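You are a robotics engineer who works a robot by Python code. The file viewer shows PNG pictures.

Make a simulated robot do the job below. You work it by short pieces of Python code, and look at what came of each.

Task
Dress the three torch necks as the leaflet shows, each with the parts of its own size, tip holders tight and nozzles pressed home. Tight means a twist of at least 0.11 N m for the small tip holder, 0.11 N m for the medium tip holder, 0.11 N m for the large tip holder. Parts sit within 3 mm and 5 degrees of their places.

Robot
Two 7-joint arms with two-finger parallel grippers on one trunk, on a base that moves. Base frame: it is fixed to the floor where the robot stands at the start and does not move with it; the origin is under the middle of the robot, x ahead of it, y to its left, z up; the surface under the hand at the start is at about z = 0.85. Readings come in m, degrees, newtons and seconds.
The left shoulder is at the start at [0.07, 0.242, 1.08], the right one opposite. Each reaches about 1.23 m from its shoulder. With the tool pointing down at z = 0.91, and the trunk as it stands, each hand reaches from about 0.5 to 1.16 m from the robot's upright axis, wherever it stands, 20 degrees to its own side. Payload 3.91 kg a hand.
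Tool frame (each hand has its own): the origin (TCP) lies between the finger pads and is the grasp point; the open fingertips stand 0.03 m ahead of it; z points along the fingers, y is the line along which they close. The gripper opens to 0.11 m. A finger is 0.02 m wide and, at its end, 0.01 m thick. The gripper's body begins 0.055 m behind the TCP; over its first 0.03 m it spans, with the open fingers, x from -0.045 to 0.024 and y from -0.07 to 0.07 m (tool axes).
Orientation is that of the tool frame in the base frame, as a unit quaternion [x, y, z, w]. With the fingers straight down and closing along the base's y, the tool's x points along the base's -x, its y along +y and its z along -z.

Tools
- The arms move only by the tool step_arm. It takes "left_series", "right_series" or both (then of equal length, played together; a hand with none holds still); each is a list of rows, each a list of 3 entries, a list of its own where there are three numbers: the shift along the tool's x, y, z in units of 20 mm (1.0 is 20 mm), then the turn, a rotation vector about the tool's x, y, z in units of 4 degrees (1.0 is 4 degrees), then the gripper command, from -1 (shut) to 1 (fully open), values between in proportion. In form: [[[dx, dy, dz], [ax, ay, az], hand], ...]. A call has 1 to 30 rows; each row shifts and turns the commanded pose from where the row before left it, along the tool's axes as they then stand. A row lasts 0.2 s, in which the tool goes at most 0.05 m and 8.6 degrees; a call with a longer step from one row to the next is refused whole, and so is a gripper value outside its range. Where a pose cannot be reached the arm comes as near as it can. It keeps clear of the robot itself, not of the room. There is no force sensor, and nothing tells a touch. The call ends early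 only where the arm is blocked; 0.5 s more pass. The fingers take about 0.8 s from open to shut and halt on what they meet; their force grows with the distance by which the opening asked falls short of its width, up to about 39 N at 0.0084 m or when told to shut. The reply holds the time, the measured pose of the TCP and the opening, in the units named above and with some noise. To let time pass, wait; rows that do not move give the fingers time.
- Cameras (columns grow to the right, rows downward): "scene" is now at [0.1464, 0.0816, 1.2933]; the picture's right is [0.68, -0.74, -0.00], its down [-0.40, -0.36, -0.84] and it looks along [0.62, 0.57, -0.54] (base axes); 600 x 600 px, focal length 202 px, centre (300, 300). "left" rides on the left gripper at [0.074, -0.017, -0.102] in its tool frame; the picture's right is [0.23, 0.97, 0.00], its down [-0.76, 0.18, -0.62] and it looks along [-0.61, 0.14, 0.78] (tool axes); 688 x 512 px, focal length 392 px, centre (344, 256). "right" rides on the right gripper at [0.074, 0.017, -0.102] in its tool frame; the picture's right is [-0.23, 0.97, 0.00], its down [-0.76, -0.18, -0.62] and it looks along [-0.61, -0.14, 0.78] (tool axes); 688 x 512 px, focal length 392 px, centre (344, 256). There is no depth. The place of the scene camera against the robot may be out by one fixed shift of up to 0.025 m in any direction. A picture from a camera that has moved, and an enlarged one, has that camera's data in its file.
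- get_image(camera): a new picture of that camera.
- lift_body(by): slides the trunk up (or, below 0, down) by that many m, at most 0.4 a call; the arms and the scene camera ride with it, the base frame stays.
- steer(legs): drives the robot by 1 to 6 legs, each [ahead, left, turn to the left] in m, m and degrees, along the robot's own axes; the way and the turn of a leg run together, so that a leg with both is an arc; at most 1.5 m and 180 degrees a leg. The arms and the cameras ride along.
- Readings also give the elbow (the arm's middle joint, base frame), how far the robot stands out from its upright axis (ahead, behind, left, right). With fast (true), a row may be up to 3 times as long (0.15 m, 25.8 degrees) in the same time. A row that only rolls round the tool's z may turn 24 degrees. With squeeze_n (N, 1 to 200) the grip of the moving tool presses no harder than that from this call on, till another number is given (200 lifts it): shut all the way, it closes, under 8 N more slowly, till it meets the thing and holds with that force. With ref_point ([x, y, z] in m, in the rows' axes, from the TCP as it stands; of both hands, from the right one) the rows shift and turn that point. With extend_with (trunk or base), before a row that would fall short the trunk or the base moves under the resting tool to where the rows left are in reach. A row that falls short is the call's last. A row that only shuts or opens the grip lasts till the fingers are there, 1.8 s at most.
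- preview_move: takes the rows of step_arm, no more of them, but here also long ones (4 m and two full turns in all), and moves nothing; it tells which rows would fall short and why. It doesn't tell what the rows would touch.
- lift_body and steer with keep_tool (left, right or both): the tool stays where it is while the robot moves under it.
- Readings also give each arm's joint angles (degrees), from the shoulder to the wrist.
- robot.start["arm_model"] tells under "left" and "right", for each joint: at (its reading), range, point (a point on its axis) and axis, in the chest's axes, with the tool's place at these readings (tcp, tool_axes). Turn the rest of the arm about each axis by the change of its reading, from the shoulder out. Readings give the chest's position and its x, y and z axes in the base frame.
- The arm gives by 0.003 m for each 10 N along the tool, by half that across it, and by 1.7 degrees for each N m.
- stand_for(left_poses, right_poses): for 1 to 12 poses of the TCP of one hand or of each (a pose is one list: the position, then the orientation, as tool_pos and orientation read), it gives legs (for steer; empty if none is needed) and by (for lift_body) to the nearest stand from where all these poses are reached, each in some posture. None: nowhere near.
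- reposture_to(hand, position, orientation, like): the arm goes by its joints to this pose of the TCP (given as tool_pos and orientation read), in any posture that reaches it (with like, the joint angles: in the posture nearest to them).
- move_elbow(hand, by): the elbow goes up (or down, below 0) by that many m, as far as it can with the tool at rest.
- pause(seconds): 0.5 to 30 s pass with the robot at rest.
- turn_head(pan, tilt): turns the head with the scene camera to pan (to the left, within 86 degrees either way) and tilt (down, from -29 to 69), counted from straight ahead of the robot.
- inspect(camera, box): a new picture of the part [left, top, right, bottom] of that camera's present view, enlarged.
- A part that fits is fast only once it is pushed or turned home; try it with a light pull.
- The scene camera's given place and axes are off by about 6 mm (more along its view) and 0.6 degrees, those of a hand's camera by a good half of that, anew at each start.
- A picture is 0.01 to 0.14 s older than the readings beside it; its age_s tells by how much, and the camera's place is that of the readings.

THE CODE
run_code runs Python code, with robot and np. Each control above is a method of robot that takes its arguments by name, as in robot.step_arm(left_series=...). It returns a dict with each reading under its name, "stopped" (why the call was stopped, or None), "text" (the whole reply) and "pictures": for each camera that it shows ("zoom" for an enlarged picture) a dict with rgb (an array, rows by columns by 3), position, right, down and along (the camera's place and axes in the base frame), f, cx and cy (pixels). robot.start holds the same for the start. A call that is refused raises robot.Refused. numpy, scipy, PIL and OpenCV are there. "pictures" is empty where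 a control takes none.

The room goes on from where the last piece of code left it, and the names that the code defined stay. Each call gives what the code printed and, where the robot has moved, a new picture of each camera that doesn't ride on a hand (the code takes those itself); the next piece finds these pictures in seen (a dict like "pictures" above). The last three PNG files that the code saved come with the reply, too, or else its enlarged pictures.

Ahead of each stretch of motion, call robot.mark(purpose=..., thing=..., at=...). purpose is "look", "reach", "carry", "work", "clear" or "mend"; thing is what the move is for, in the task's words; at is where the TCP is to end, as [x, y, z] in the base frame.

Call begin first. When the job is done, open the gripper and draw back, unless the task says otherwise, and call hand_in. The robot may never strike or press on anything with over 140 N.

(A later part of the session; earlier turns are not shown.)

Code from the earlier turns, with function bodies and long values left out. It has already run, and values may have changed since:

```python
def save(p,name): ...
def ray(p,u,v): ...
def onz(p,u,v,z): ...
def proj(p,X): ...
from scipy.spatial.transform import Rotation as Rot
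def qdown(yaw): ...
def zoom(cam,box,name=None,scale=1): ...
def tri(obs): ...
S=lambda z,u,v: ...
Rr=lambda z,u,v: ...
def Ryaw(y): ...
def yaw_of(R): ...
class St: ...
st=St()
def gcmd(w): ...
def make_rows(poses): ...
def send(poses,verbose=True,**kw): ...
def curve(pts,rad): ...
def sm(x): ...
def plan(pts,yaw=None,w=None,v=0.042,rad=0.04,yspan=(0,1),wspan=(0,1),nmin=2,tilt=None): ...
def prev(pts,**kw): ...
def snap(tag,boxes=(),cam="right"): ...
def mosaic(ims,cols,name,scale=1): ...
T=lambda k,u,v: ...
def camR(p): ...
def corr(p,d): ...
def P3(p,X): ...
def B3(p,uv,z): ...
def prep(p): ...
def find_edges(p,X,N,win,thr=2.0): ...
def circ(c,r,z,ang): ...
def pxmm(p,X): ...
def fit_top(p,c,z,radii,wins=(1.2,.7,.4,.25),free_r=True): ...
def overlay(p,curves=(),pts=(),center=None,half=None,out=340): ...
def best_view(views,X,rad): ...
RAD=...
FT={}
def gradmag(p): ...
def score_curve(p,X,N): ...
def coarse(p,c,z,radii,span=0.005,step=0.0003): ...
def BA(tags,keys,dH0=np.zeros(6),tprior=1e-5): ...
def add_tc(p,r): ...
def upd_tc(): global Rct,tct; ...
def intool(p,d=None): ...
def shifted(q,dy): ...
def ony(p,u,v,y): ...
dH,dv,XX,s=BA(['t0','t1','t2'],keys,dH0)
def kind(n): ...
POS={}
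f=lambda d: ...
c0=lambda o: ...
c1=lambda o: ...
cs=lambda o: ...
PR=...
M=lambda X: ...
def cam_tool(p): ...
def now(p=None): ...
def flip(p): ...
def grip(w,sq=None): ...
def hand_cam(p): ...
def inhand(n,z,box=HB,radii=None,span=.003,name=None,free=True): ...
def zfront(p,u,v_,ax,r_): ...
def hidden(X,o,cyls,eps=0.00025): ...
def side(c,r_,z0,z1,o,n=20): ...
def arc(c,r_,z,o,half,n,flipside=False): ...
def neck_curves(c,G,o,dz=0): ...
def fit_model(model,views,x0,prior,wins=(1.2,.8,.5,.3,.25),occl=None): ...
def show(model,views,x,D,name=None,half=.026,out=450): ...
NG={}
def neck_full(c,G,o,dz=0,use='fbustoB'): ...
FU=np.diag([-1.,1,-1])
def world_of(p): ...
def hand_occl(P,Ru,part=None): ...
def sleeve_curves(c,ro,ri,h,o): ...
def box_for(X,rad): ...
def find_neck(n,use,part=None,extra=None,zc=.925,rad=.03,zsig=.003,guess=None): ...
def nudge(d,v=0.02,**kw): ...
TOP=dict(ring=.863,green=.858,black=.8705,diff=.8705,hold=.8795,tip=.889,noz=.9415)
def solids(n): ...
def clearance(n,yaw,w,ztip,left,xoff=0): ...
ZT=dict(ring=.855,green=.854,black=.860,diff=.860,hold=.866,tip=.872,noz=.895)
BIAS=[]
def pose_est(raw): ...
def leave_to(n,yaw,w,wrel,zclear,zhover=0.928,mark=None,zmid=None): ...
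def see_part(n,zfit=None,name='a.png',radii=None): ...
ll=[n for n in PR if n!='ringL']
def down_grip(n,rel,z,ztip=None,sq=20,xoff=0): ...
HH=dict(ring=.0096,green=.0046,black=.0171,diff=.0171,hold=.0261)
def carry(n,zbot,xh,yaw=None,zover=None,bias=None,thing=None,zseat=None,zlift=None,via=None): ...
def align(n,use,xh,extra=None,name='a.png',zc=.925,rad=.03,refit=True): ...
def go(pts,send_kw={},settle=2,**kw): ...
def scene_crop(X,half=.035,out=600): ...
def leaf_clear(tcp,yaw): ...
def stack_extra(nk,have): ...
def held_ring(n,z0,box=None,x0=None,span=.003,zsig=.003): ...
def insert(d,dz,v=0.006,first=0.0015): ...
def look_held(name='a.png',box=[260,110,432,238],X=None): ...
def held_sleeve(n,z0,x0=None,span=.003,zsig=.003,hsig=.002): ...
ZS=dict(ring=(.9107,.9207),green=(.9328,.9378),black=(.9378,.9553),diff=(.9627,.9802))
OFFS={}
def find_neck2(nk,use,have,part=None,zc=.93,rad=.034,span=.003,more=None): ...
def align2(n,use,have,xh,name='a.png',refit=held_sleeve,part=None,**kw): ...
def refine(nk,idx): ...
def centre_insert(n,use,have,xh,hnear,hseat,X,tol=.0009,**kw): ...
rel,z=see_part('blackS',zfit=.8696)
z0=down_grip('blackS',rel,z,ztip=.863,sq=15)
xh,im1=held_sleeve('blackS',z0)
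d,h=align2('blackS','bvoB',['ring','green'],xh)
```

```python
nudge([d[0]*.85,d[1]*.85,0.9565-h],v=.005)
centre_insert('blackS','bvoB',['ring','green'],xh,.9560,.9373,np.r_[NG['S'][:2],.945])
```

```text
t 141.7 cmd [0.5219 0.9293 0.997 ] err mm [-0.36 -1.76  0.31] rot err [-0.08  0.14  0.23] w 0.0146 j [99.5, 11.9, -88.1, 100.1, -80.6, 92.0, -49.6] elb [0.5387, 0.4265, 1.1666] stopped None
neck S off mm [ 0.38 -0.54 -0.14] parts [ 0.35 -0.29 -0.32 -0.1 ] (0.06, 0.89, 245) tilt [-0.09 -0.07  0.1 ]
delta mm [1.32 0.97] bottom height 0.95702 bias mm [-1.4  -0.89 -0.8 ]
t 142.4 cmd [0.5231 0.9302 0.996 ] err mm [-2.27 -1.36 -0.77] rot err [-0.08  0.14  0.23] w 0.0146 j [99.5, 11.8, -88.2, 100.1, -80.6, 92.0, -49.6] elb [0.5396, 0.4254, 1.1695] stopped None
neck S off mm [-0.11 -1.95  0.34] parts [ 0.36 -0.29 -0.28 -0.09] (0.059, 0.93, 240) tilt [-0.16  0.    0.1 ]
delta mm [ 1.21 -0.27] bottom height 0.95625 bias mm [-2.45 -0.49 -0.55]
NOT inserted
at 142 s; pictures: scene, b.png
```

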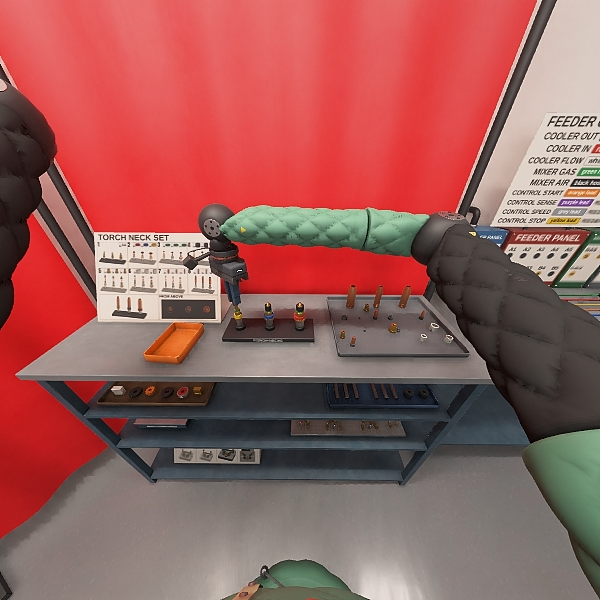

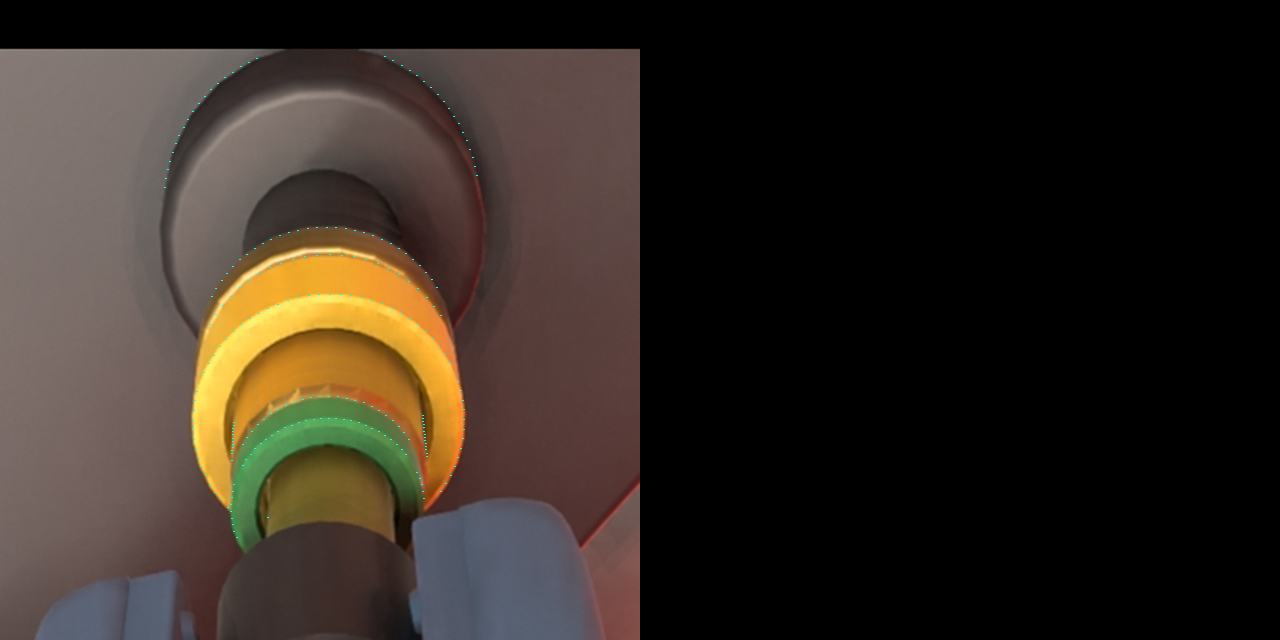

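```python
centre_insert('blackS','bvoB',['ring','green'],xh,.9560,.9373,np.r_[NG['S'][:2],.945])
for b in BIAS: print(b[0],b[1],b[2],(b[3]*1000).round(2))
```

```text
neck S off mm [-0.11 -1.95  0.33] parts [ 0.36 -0.29 -0.27 -0.09] (0.062, 0.93, 240) tilt [-0.16  0.    0.1 ]
delta mm [ 1.21 -0.27] bottom height 0.95625 bias mm [-2.45 -0.49 -0.55]
t 143.4 cmd [0.5242 0.9299 0.9957] err mm [-2.28 -1.31  0.18] rot err [-0.08  0.14  0.23] w 0.0146 j [99.4, 11.8, -88.2, 99.8, -80.6, 92.0, -49.9] elb [0.5381, 0.4237, 1.1655] stopped None
neck S off mm [ 1.43 -1.06  0.79] parts [ 0.35 -0.26 -0.28 -0.04] (0.059, 0.94, 268) tilt [-0.2   0.04  0.13]
delta mm [-0.6  -0.42] bottom height 0.95569 bias mm [-1.74 -0.07 -0.86]
t 145.1 cmd [0.5237 0.9296 0.9773] err mm [-1.67 -1.95  1.97] rot err [0.03 0.11 0.23] w 0.0148 j [98.4, 12.1, -88.9, 100.4, -81.8, 91.1, -49.6] elb [0.5406, 0.4235, 1.1578] stopped None
ringM [0.5372 0.8336 0.9686] -65 [-1.13 -0.05  0.12]
ringM [0.5372 0.8336 0.9686] -65 [-1.5  -0.71  0.47]
ringM [0.5372 0.8336 0.9686] -65 [-1.5  -0.73  0.44]
ringM [0.5372 0.8336 0.9686] -65 [-1.48 -0.71  0.5 ]
ringM [0.5372 0.8336 0.9686] -65 [-1.48 -0.7   0.5 ]
ringM [0.538 0.834 0.943] -65 [-1.04 -0.43  1.43]
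ringS [0.5229 0.9321 0.9683] -80 [-0.92  0.6   0.22]
ringS [0.5228 0.9311 0.9419] -80 [-0.46  1.05  0.9 ]
greenS [0.5234 0.9281 0.9879] -45 [-0.56 -0.15 -0.87]
greenS [0.5231 0.9289 0.9871] -45 [-0.88 -0.23 -0.35]
greenS [0.5232 0.9289 0.9634] -45 [-1.82  1.41 -0.62]
greenM [0.537  0.8347 0.9884] -35 [-1.58  0.98  0.46]
greenL [0.5515 0.7398 0.9883] 8.8 [-0.42 -1.84  0.49]
greenL [0.5509 0.7419 0.9868] 8.8 [-0.67 -1.73 -0.19]
blackL [0.5519 0.741  0.9954] 8.8 [-1.03 -1.96  0.12]
blackL [0.5519 0.741  0.9954] 8.8 [-1.12 -1.96  0.14]
blackL [0.552  0.7422 0.9929] 8.8 [-1.3  -1.39 -0.22]
blackM [0.5364 0.8352 0.9963] -40 [ 0.15 -1.16 -1.09]
blackM [0.5364 0.8352 0.9963] -40 [ 0.15 -1.16 -1.07]
blackM [0.5348 0.8364 0.9958] -40 [-0.73 -1.29 -0.89]
blackS [0.5224 0.9296 1.007 ] -33 [ 0.09  0.18 -1.32]
blackS [0.5219 0.9293 0.997 ] -33 [-1.4  -0.89 -0.8 ]
blackS [0.5231 0.9302 0.996 ] -33 [-2.45 -0.49 -0.55]
blackS [0.5231 0.9302 0.996 ] -33 [-2.45 -0.49 -0.55]
blackS [0.5242 0.9299 0.9957] -33 [-1.74 -0.07 -0.86]
at 145 s; pictures: scene, b.png, a.png
```

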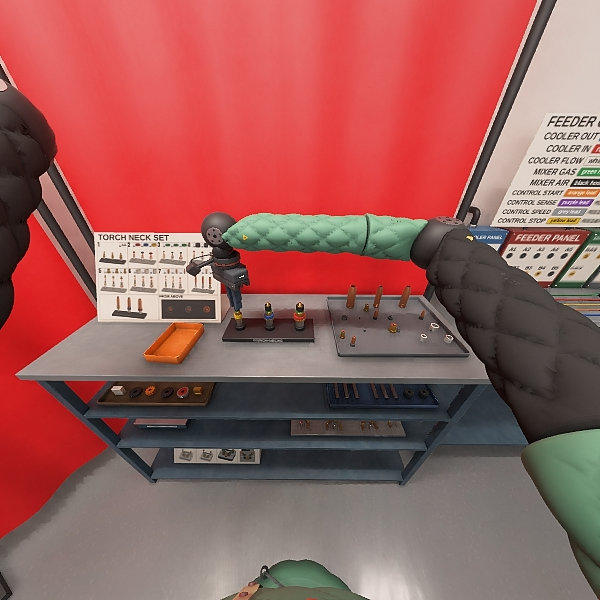

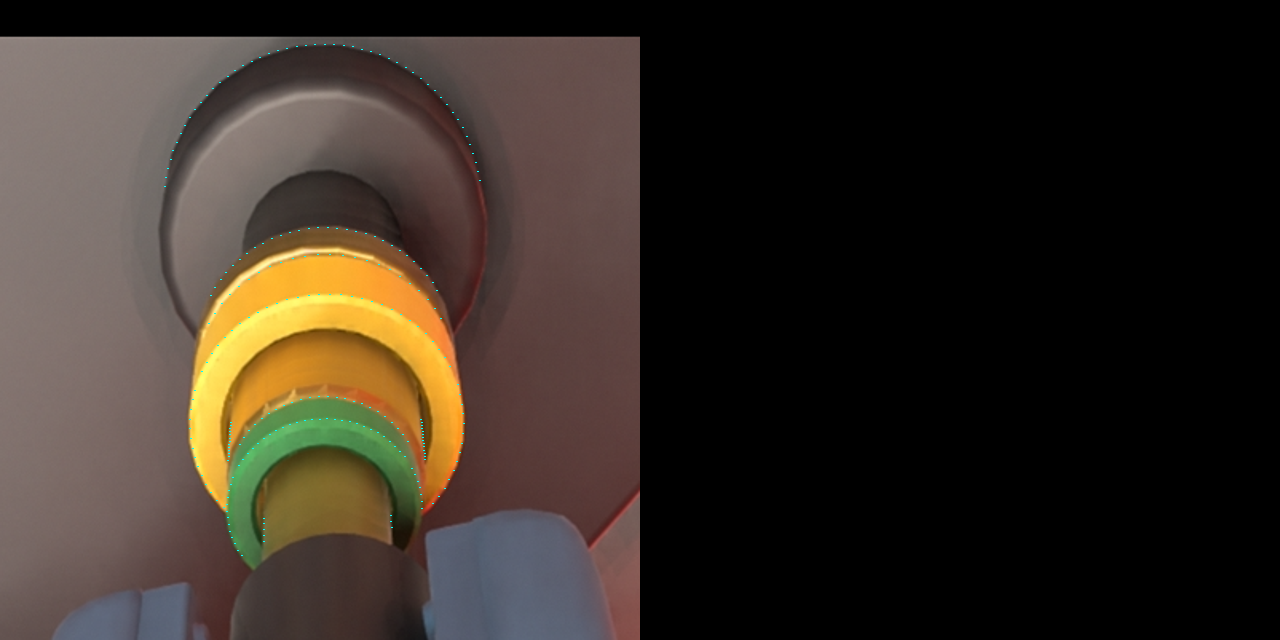

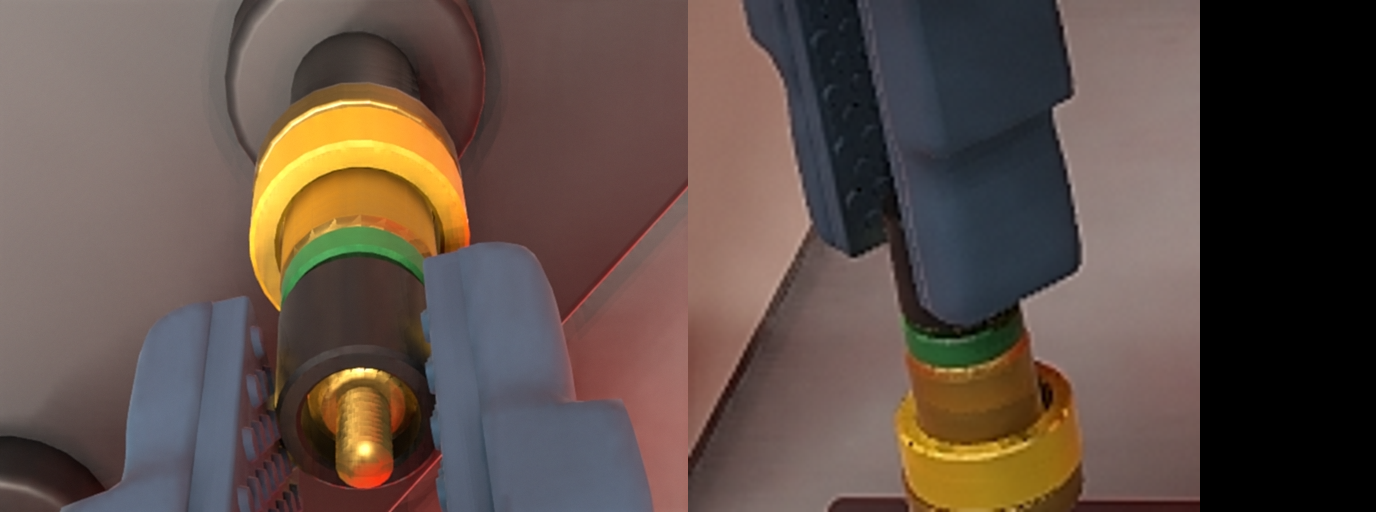

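```python
ll.remove('blackS')
for n,w in(('holdL',.027),('holdM',.024),('holdS',.021)):
    print(n,[(y,round(clearance(n,y,w,.865,ll)[0]*1000,1),clearance(n,y,w,.865,ll)[1]) for y in(-90,-80,-70,-60,-45,-30,-15,0,9,20,35,45)])
ZT['hold']=.865
RAD.update(holdL=[.00822,.0045],holdM=[.0068,.00338],holdS=[.00545,.00292])
r=leave_to('holdL',-65,.027,.025,1.002,mark=("small black sleeve","large tip holder"),zmid=1.0,zhover=.93)
rel,z=see_part('holdL',zfit=.8791)
mosaic([zoom("right",[290,110,405,196])['rgb'],scene_crop(np.r_[NG['M'][:2],.935],half=.125,out=688)[0]],2,'b.png')
```

```text
holdL [(-90, np.float64(7.2), 'pegE'), (-80, np.float64(9.5), 'pegE'), (-70, np.float64(8.3), 'pegE'), (-60, np.float64(6.2), 'pegE'), (-45, np.float64(2.2), 'pegE'), (-30, np.float64(1.3), 'pegE'), (-15, np.float64(1.3), 'pegE'), (0, np.float64(1.3), 'pegE'), (9, np.float64(1.3), 'pegE'), (20, np.float64(1.3), 'pegE'), (35, np.float64(1.3), 'pegE'), (45, np.float64(1.3), 'pegE')]
holdM [(-90, 8.5, 'nozS'), (-80, 8.5, 'nozS'), (-70, 8.5, 'nozS'), (-60, 8.5, 'nozS'), (-45, 8.5, 'nozS'), (-30, 8.5, 'nozS'), (-15, 8.5, 'nozS'), (0, np.float64(7.3), 'nozS'), (9, np.float64(4.9), 'nozS'), (20, np.float64(5.6), 'nozS'), (35, np.float64(7.9), 'nozS'), (45, np.float64(7.5), 'nozS')]
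holdS [(-90, np.float64(4.6), 'rim'), (-80, np.float64(6.8), 'rim'), (-70, np.float64(3.3), 'rim'), (-60, np.float64(0.2), 'rim'), (-45, np.float64(-2.7), 'rim'), (-30, np.float64(-0.6), 'rim'), (-15, np.float64(-0.1), 'rim'), (0, np.float64(-1.8), 'rim'), (9, np.float64(-2.7), 'rim'), (20, np.float64(-0.9), 'rim'), (35, np.float64(-0.1), 'rim'), (45, np.float64(-0.5), 'rim')]
t 145.9 cmd [0.5237 0.9296 0.9773] err mm [-0.67 -2.15 -0.53] rot err [0.03 0.11 0.23] w 0.0248 j [98.4, 12.0, -89.0, 100.4, -81.8, 91.1, -49.6] elb [0.5406, 0.4235, 1.1578] stopped None
t 150.8 cmd [0.5967 0.443  0.9285] err mm [-2.57 -0.97  0.2 ] rot err [0.22 0.13 0.07] w 0.0269 j [95.4, 63.2, -91.4, 120.4, -86.4, 91.4, -48.8] elb [0.3521, -0.0029, 1.1069] stopped None
part holdL [0.5968 0.4435 0.8784] map [0.5967 0.443  0.8791] z est [0.9287 0.9275 0.9264 0.9302] 0.9282 rel mm [2.28 2.16] (0.058, 0.82, 180) tilt [ 0.06  0.06 -0.09]
at 151 s; pictures: scene, a.png, b.png
```

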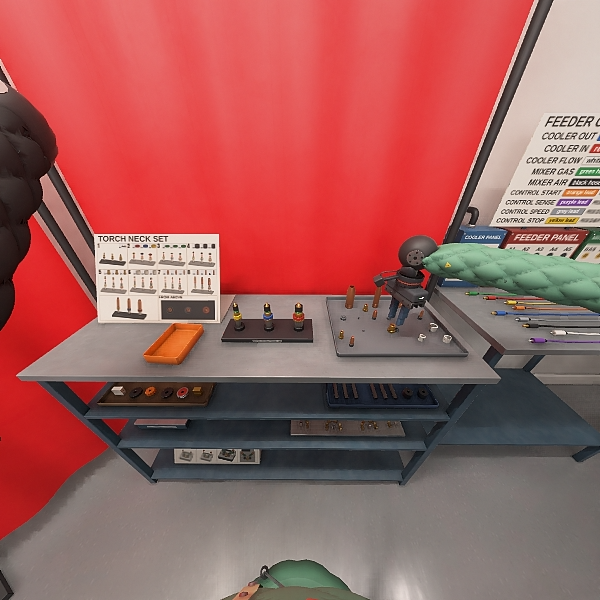

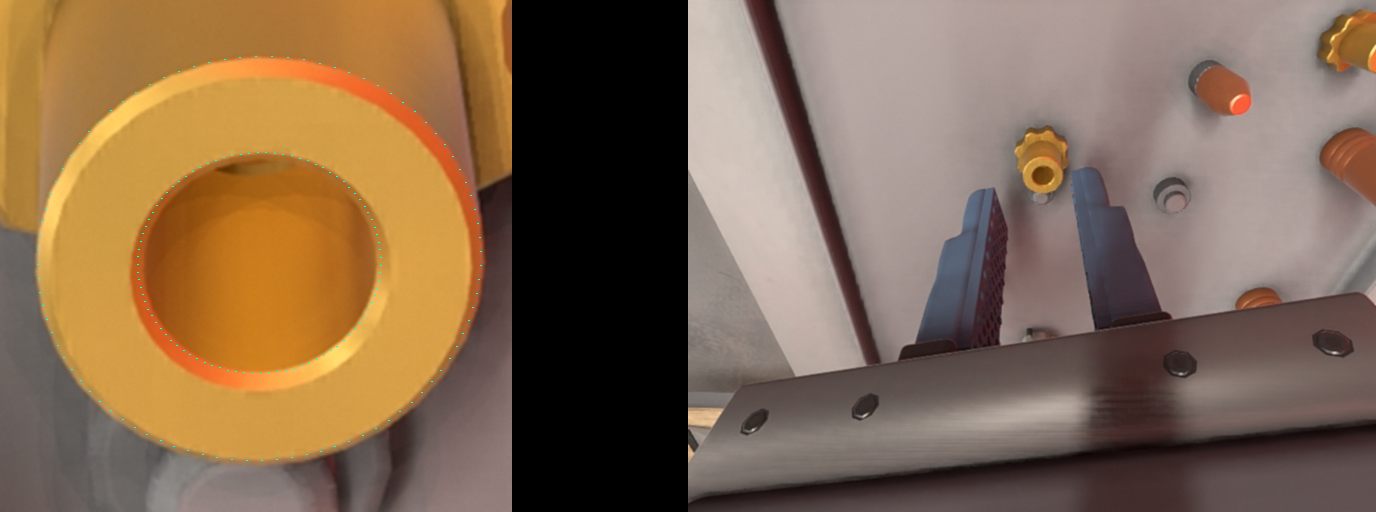

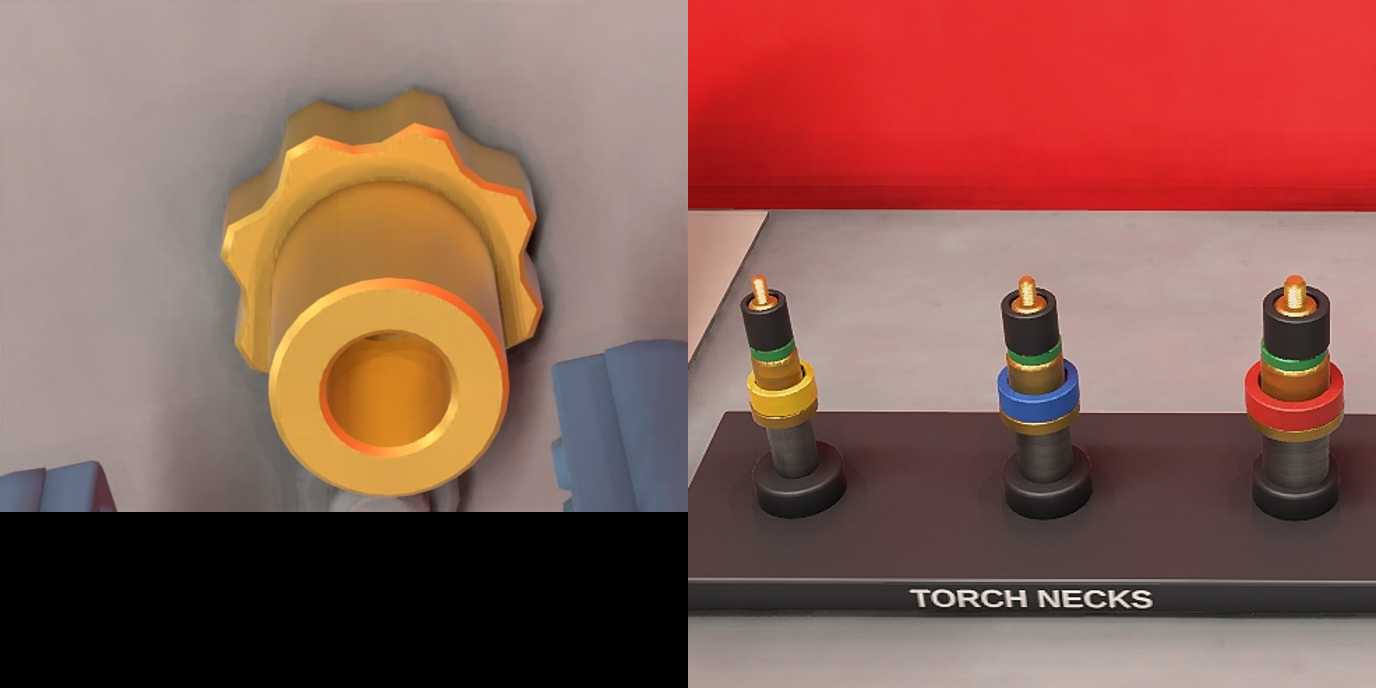

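```python
def hold_curves(c,ro,ri,ztop,zk,o):
    C=[arc(c,ro,ztop,o,178,90),arc(c,ri,ztop,o,178,60),arc(c,ro,zk,o,75,40),side(c,ro,zk+.002,ztop-.002,o,12)]
    return np.vstack([a for a,b in C]),np.vstack([b for a,b in C]),[]
raw=zoom("right",[290,110,405,196]); P,Ru=world_of(raw); pa=corr(raw,dH); pa['position']=pa['position']+[0,0,(st.last['right_tool_pos'][2]-P[2])/2]
vs=[pa,corr(FT['t2','holdL'][0],dH+dv[2]),corr(FT['t1','holdL'][0],dH+dv[1])]
model=lambda x,i,o: hold_curves(x[4+2*i:6+2*i],x[0],x[1],x[2],x[3],o)
x0=np.r_[.0083,.0044,.8786,.8621,np.concatenate([coarse(p,POS['holdL'],.8786,[.0083,.0044],span=.002,step=.0002) for p in vs])]
x,D,q=fit_model(model,vs,x0,np.r_[.001,.001,.0003,.002,[.002]*6],wins=(.7,.5,.3,.2)); print(x*1000,q); show(model,vs,x,D,'a.png')
for uv in((417,88),(415,123)): print(uv,[np.linalg.norm(B3(pa,uv,zz_)[0,:2]-x[4:6]).round(5) for zz_ in(.8531,.8536,.8611,.8616,.8621)])
```

```text
[  8.3191   4.4833 879.048  862.2411 596.8059 443.5261 596.805  442.8604 596.7805 443.0718] (0.053, 0.89, 573)
(417, 88) [np.float64(0.01207), np.float64(0.01225), np.float64(0.01488), np.float64(0.01505), np.float64(0.01523)]
(415, 123) [np.float64(0.00944), np.float64(0.00962), np.float64(0.01233), np.float64(0.01252), np.float64(0.0127)]
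at 151 s; pictures: a.png
```

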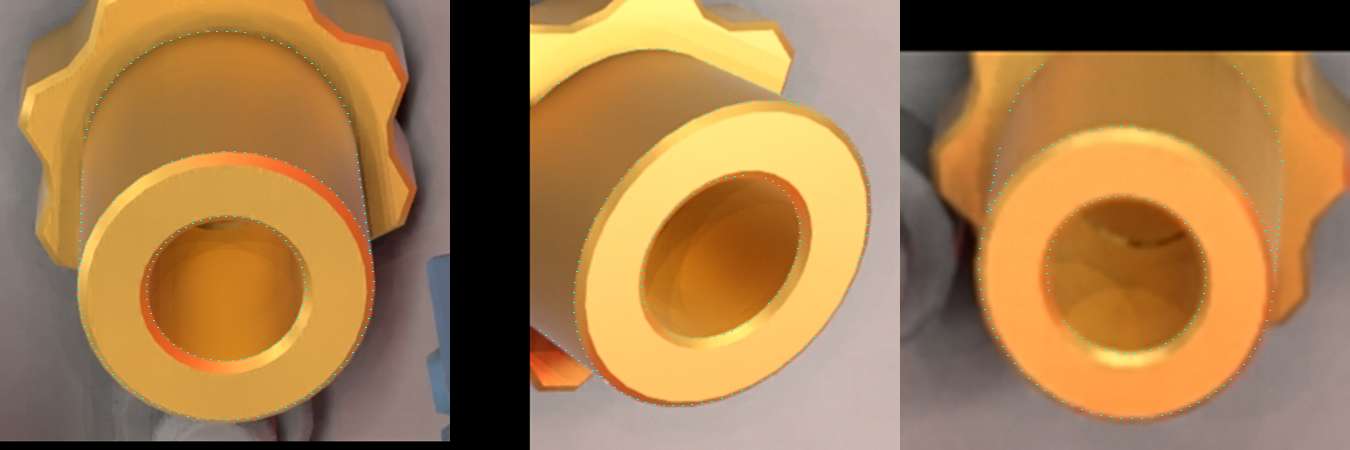

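```python
RAD['holdL']=[.00831,.00444]; TOP['hold']=.8794; HH['hold']=.0259; SHK=.0168
z0=down_grip('holdL',rel,z+.0002,ztip=.865,sq=25)
def held_hold(n,z0,x0=None,span=.003,zsig=.001):
    ro,ri=RAD[n]; pf=hand_cam(robot.get_image(camera="right")['pictures']['right'])
    u,v_=P3(pf,(np.array([0,0,z0]) if x0 is None else x0)-[0,0,.011])[0]; hh=max(43,pxmm(pf,[0,0,z0])*(ro*1000+8.5)); hw=hh*688/512
    p=hand_cam(zoom("right",[u-hw,v_-hh,u+hw,v_+hh]))
    c=coarse(p,[0,0],z0,RAD[n],span=span,step=.0002) if x0 is None else x0[:2]
    model=lambda x,i,o: hold_curves(x,ro,ri,x[2],x[2]-x[3],o)
    x,D,q=fit_model(model,[p],np.r_[c,z0,SHK],np.array([.01,.01,zsig,.001]),wins=(.5,.35,.25,.2),occl=hand_occl(np.zeros(3),np.eye(3)))
    print('held',n,(x*1000).round(2),q); return x[:3],overlay(p,[model(x,0,np.array(p['position']))[0][D[0][2]]],out=600)
xh,im1=held_hold('holdL',z0); print(z0); im1.save('b.png')
```

```text
t 151.8 cmd [0.599  0.4451 0.8951] err mm [-1.65  0.07 -0.98] rot err [0.16 0.04 0.07] w 0.0269 j [94.3, 62.7, -93.7, 120.1, -88.6, 88.8, -48.7] elb [0.3562, 0.0002, 1.0994] stopped None
t 153.1 cmd [0.599  0.4451 0.8951] err mm [-1.95  0.17 -1.38] rot err [ 0.23 -0.28 -0.09] w 0.0151 j [94.2, 62.8, -93.7, 120.2, -88.8, 88.5, -48.7] elb [0.3552, 0.0029, 1.0981] stopped None
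held holdL [  1.17   0.37 -14.63  17.14] (0.048, 0.97, 127)
-0.016000000000000014
at 153 s; pictures: scene, b.png
```

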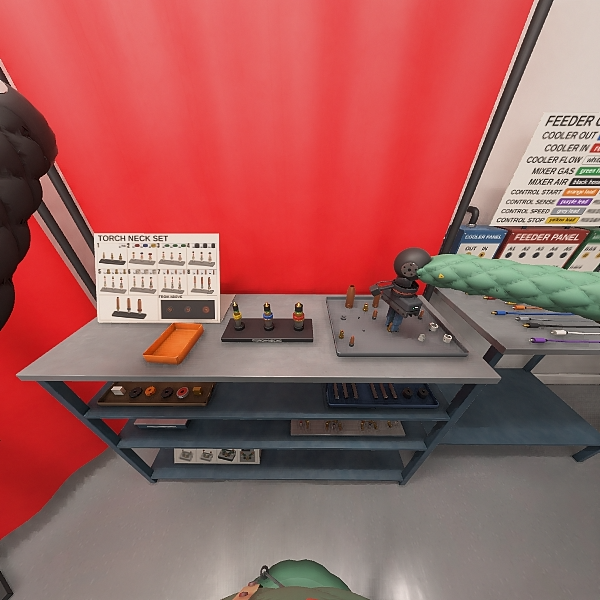

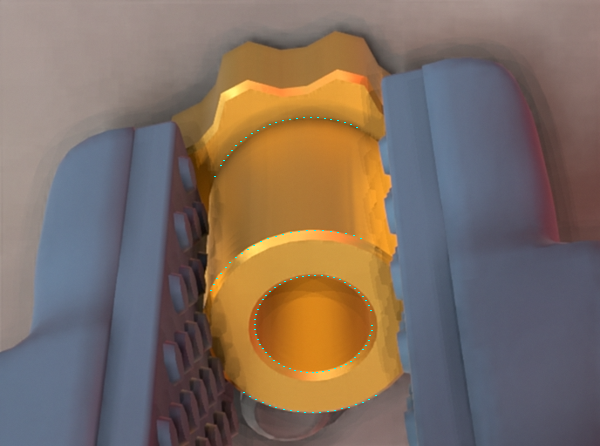

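```python
def find_neck2(nk,use,have,part=None,zc=.935,rad=.036,span=.003,more=None,osig=.0002,guess=None):
    raw=zoom("right",box_for(np.r_[NG[nk][:2],zc],rad)); p=corr(raw,dH); P,Ru=world_of(raw); occ=hand_occl(P,Ru,part); o=np.array(p['position'])
    def model(x,i,o):
        X,N,cyl=neck_full(x[:2],NG[nk][2:14],o,dz=x[2],use=use); C=[(X,N)]
        for j,k in enumerate(have):
            c=x[:2]+x[3+2*j:5+2*j]; ro=RAD[k+nk][0]; z0,z1=ZS[k]; cyl=cyl+[(c[0],c[1],ro,z0+x[2],z1-.0005+x[2])]
            C+=[arc(c,ro,z1-.0005+x[2],o,150,70)] if not(k=='green' and 'black' in have) else []
            if k in('ring','green'): C+=[arc(c,ro,z0+.0005+x[2],o,60,24)]
            else: C+=[side(c,ro,z0+.002+x[2],z1-.002+x[2],o,10),arc(c,ro,z0+.0005+x[2],o,60,24)]
        if more:
            C2,c2=more(x,o); C+=C2; cyl=cyl+c2
        return np.vstack([a for a,b in C]),np.vstack([b for a,b in C]),cyl
    x0=np.r_[NG[nk][:2],0.,np.concatenate([OFFS.get(k+nk,np.zeros(2)) for k in have])]
    x0[:3]+=(P-np.array(st.last['right_tool_pos']))/2
    X,N,cyl=model(x0,0,o); m=~hidden(X,o,cyl)&~occ(X,o,0); X,N=X[m],N[m]
    g=np.arange(-span,span+1e-6,.00025); _,a,b=max((score_curve(p,X+[a,b,0],N),a,b) for a in g for b in g)
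    x1=x0.copy(); x1[:2]+=[a,b]
    x,D,q=fit_model(model,[p],x1,np.r_[.01,.01,.001,[osig]*(2*len(have))],wins=(.5,.4,.3,.25),occl=occ)
    if osig>.00005:
        for j,k in enumerate(have): OFFS[k+nk]=np.clip(x[3+2*j:5+2*j],-.0008,.0008)
    st.lastfit=(p,x,P,Ru)
    print('neck',nk,'off mm',((x[:3]-np.r_[NG[nk][:2],0])*1000).round(2),'parts',(x[3:]*1000).round(2),q,'tilt',np.degrees(Rot.from_matrix(Ru@(Ryaw(st.yaw)@FU).T).as_rotvec()).round(2))
    return x[:3],P,Ru,show(model,[p],x,D,out=640)[0]
def hold_part(n,xh): return [(xh,RAD[n][0],xh[2]-SHK,xh[2]),(xh,PR[n]+.0004,xh[2]-HH['hold'],xh[2]-SHK)]
NB_=np.array([-0.0010,-0.0012,-0.0003])
prev([[.55,.74,1.04]],yaw=70)
r=carry('holdL',0.992,xh,yaw=70,thing="large tip holder",zseat=.962,zover=.972)
d,h=align2('holdL','bstoB',['ring','green','black'],xh,refit=held_hold,part=hold_part('holdL',xh))
```

```text
28 every row is in reach
t 160.1 cmd [0.551 0.738 1.042] err mm [-1.94 -2.24  1.08] rot err [-0.28 -0.2  -0.11] w 0.0151 j [98.3, 31.8, -81.8, 112.7, -79.3, 98.8, -158.7] elb [0.5126, 0.241, 1.1551] stopped None
t 161.2 cmd [0.5507 0.7402 1.0328] err mm [-1.2  -3.25  0.37] rot err [-0.28 -0.2  -0.11] w 0.0151 j [97.7, 31.6, -82.2, 112.8, -80.0, 98.3, -158.5] elb [0.5164, 0.2419, 1.1507] stopped None
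held holdL [  1.25   0.35 -14.76  16.78] (0.04, 0.98, 131)
neck L off mm [-1.3   1.54 -2.09] parts [-0.72  0.25 -0.39  0.39  0.18 -0.11] (0.047, 0.87, 313) tilt [-0.08 -0.25 -0.08]
delta mm [0.09 1.35] bottom height 0.99285 bias mm [-1.27 -2.5   0.55]
at 161 s; pictures: scene, a.png
```

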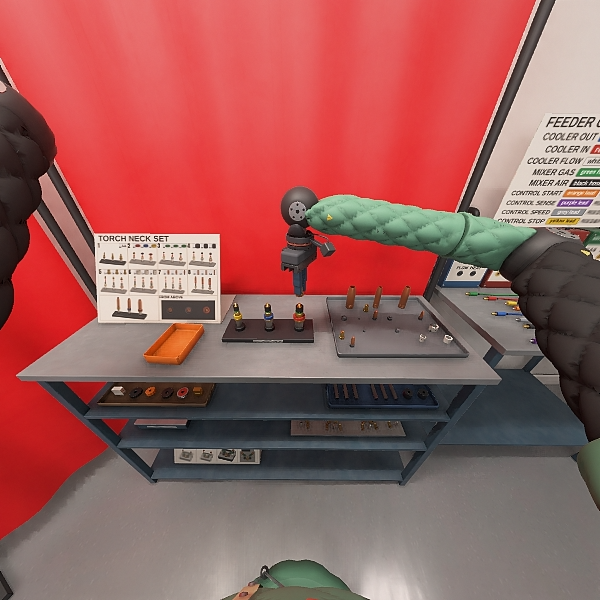

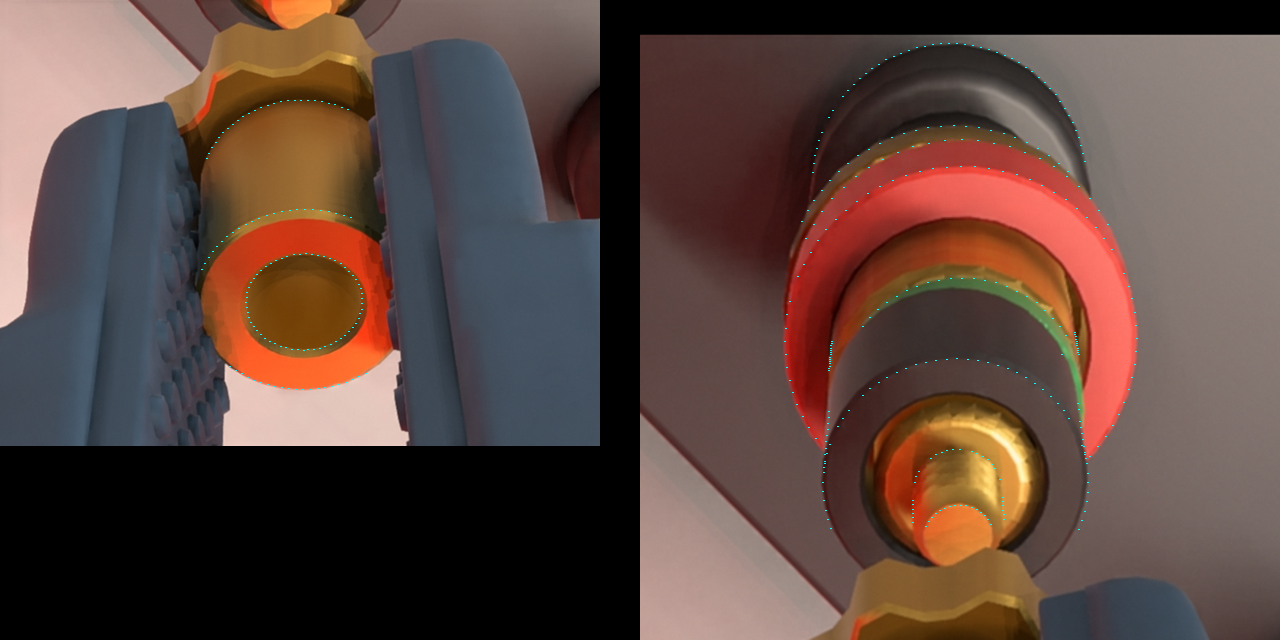

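```python
xh=np.array([.00122,.00036,-.01472])
nudge([d[0]*.8,d[1]*.8,0.9665-h],v=.01)
d,h=align2('holdL','boB',['ring','green','black'],xh,refit=held_hold,part=hold_part('holdL',xh),osig=.00004)
```

```text
t 162.5 cmd [0.5508 0.7412 1.0065] err mm [ 0.13 -2.94  1.82] rot err [-0.28 -0.2  -0.11] w 0.0151 j [96.0, 31.6, -83.1, 113.4, -82.0, 97.1, -158.4] elb [0.5144, 0.2418, 1.1335] stopped None
held holdL [  1.34   0.33 -14.88  16.82] (0.038, 0.98, 130)
neck L off mm [-0.86  0.85  0.95] parts [-0.72  0.25 -0.38  0.35 -0.17 -0.71] (0.042, 0.96, 266) tilt [-0.06 -0.31 -0.03]
delta mm [-0.38 -0.06] bottom height 0.96608 bias mm [-0.93 -2.22  0.22]
at 163 s; pictures: scene, a.png
```

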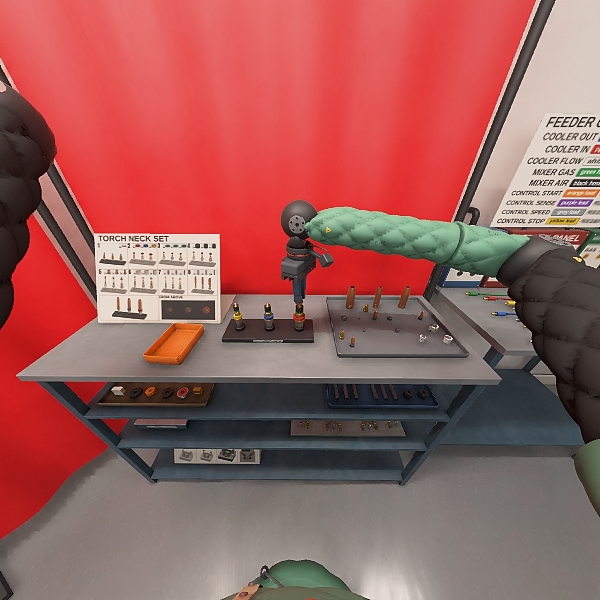

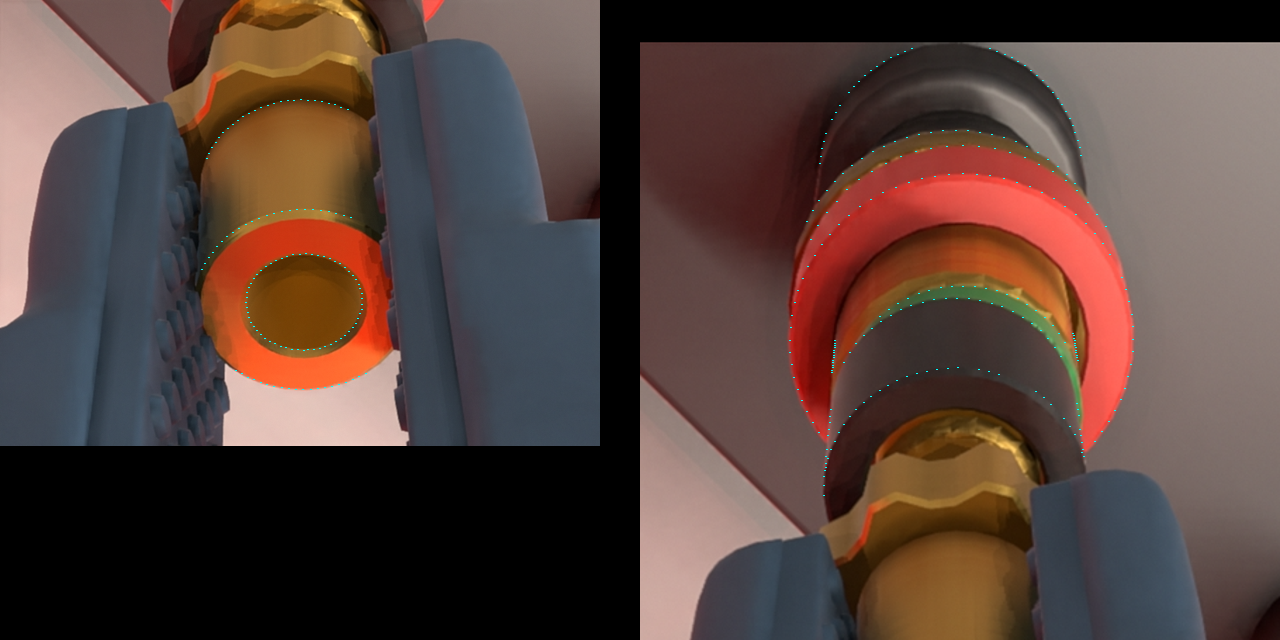

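```python
OFFS['blackL']=np.array([-.0001,-.0005])
insert(d*.6,0.9612-h,v=.002,first=.0005)
def meas(n,name='a.png',refit=held_hold):
    global xh
    if refit:
        xn,im1=held_hold(n,xh[2],x0=xh)
    return align2(n,'boB',['ring','green','black'],xh,refit=None,part=hold_part(n,xh),osig=.00004,name=name)
d,h=meas('holdL')
print('commanded bottom',st.p[2]+xh[2]-HH['hold'])
```

```text
t 163.8 cmd [0.5505 0.7412 1.0016] err mm [-0.54 -2.5   1.5 ] rot err [-0.28 -0.2  -0.11] w 0.0151 j [95.7, 31.7, -83.3, 113.5, -82.3, 97.0, -158.4] elb [0.5161, 0.2398, 1.1312] stopped None
held holdL [  1.86   0.23 -15.57  17.3 ] (0.027, 0.98, 130)
neck L off mm [-0.73  0.44  0.66] parts [-0.68  0.26 -0.35  0.39 -0.13 -0.68] (0.041, 0.96, 252) tilt [-0.24 -0.14 -0.11]
delta mm [-0.03  0.44] bottom height 0.96145 bias mm [-0.94 -2.56  0.47]
commanded bottom 0.960981531999553
at 164 s; pictures: scene, a.png
```

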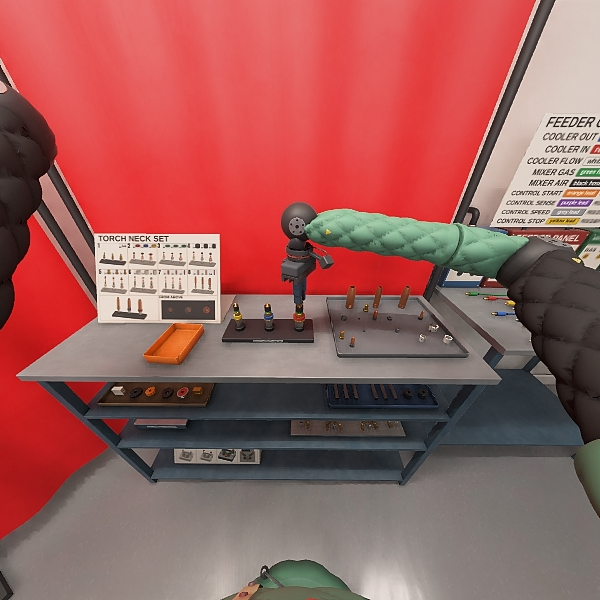

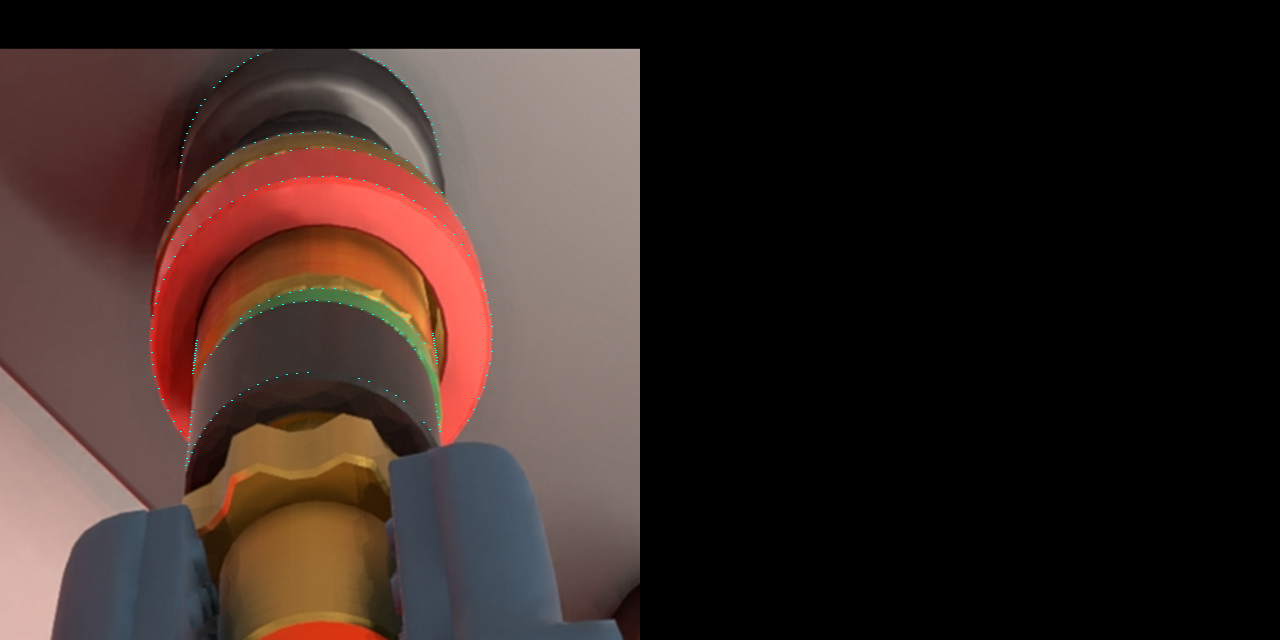

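```python
go([st.p+[0,0.0002,-0.003]],v=.002)
xn,im1=held_hold('holdL',xh[2],x0=xh); im1.save('b.png')
d,h=meas('holdL',refit=None)
print('commanded bottom',st.p[2]+xh[2]-HH['hold'])
scene_crop(np.r_[NG['L'][:2],.96],half=.035,out=512)[0].save('c.png')
```

```text
t 164.7 cmd [0.5505 0.7414 0.9986] err mm [-1.54 -2.7   2.7 ] rot err [-0.28 -0.2  -0.11] w 0.0151 j [95.6, 31.7, -83.3, 113.5, -82.5, 97.0, -158.4] elb [0.5173, 0.239, 1.1323] stopped None
held holdL [  1.37   0.29 -15.15  16.9 ] (0.034, 0.98, 130)
neck L off mm [0.49 0.08 0.23] parts [-0.68  0.25 -0.33  0.38 -0.1  -0.7 ] (0.038, 0.96, 246) tilt [-0.14 -0.21 -0.13]
delta mm [0.3  0.73] bottom height 0.96024 bias mm [-1.32 -3.13  2.26]
commanded bottom 0.957981531999553
at 165 s; pictures: scene, b.png, a.png, c.png
```

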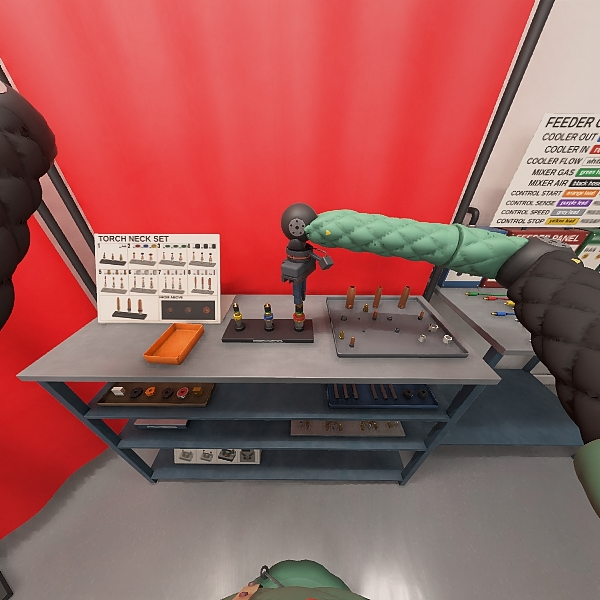

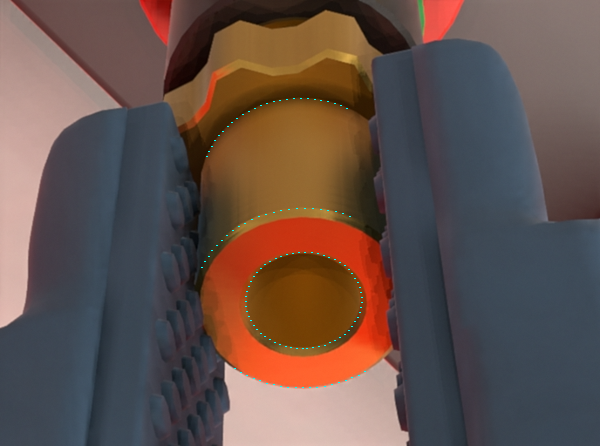

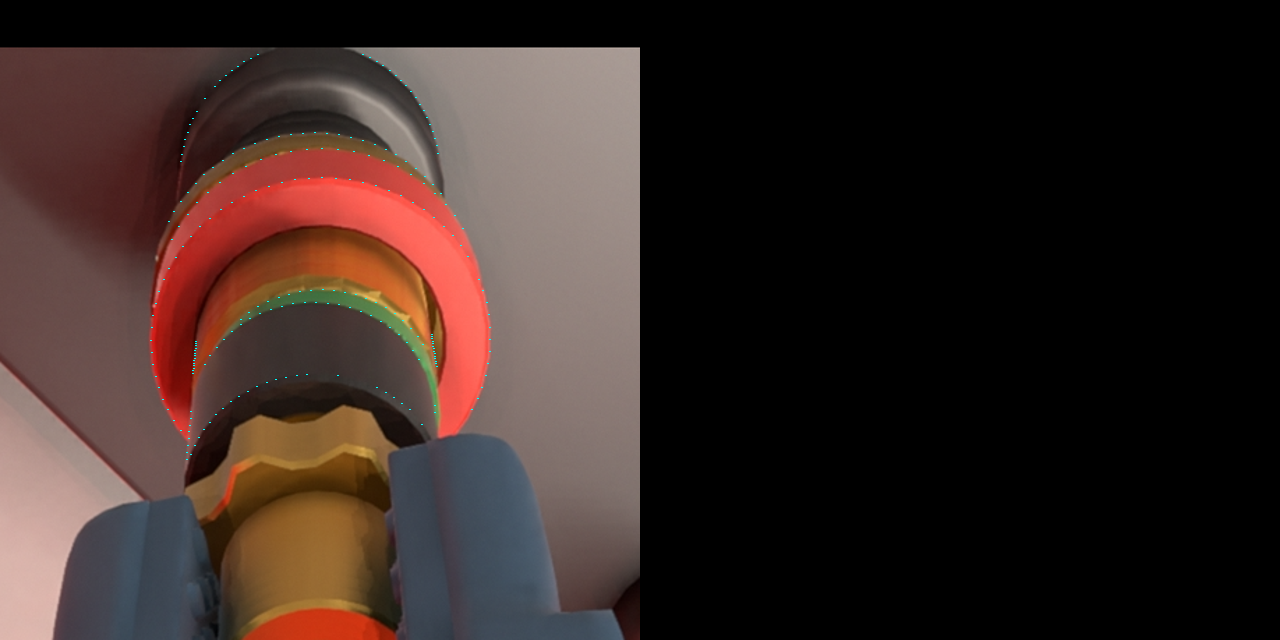

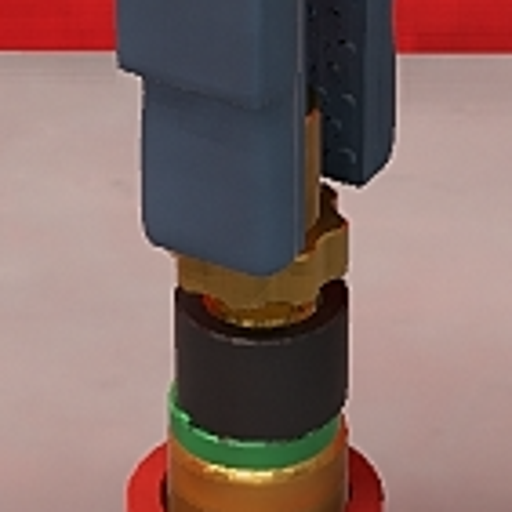

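```python
def roll(dyaw,off,dz=0,dxy=(0,0),w=None,sq=None,step=22.,settle=2):
    """turn about the vertical through the point off (upright hand axes) ; dz, dxy spread over the turn"""
    n=int(np.ceil(abs(dyaw)/step))+2; vel=np.minimum(1,np.minimum(np.arange(n)+1,n-np.arange(n))/2.0); f=np.cumsum(vel)/vel.sum()
    off=np.r_[off[:2],0]; A=st.p+Ryaw(st.yaw)@FU@off; poses=[]; w=st.w if w is None else w
    for fi in f:
        y=st.yaw+dyaw*fi; poses.append((A+np.r_[dxy,dz]*fi-Ryaw(y)@FU@off,Ryaw(y),w))
    poses+=[poses[-1]]*settle
    kw={} if sq is None else dict(squeeze_n=sq)
    r=send(poses,**kw); st.yaw+=dyaw; return r
robot.mark(purpose="work",thing="large tip holder",at=[.5497,.7402,.9955])
OFF=np.array([.00122,.0001])
try:
    r=roll(-160,OFF,dz=-.0003,dxy=(.0002,.0004),sq=18)
except robot.Refused as e: print('refused',e)
```

```text
t 167.2 cmd [0.551  0.7442 0.9983] err mm [-1.56 -2.3   2.1 ] rot err [-0.16 -0.   -0.  ] w 0.0151 j [102.7, 31.7, -91.6, 113.2, -78.4, 90.4, 0.5] elb [0.5086, 0.2405, 1.185] stopped None
at 167 s; pictures: scene
```

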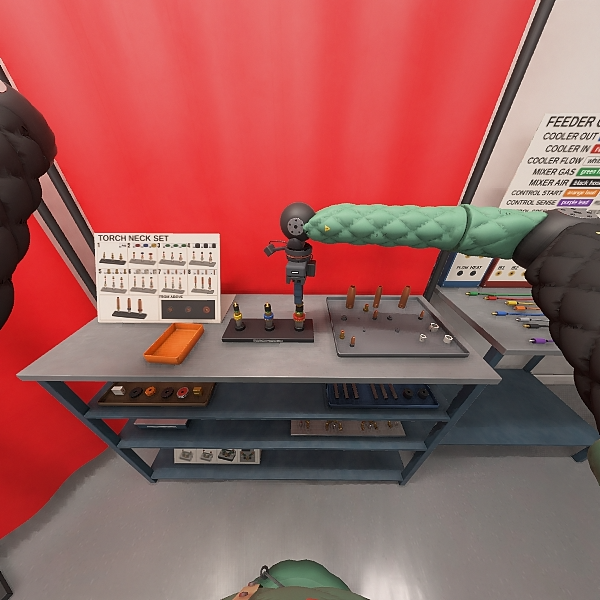

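```python
xn,im1=held_hold('holdL',xh[2],x0=xh); im1.save('b.png')
d,h=meas('holdL',refit=None)
print('commanded bottom',st.p[2]+xh[2]-HH['hold'])
scene_crop(np.r_[NG['L'][:2],.96],half=.035,out=512)[0].save('c.png')
```

```text
held holdL [  1.6    0.25 -15.41  17.16] (0.035, 0.98, 130)
neck L off mm [ 2.22 -1.57  1.  ] parts [-0.6   0.57 -0.35  0.67 -0.11 -0.31] (0.044, 0.95, 238) tilt [-0.23 -0.07  0.02]
delta mm [ 0.   -0.89] bottom height 0.95976 bias mm [-1.63 -1.75  2.08]
commanded bottom 0.9576815319995531
at 167 s; pictures: b.png, a.png, c.png
```

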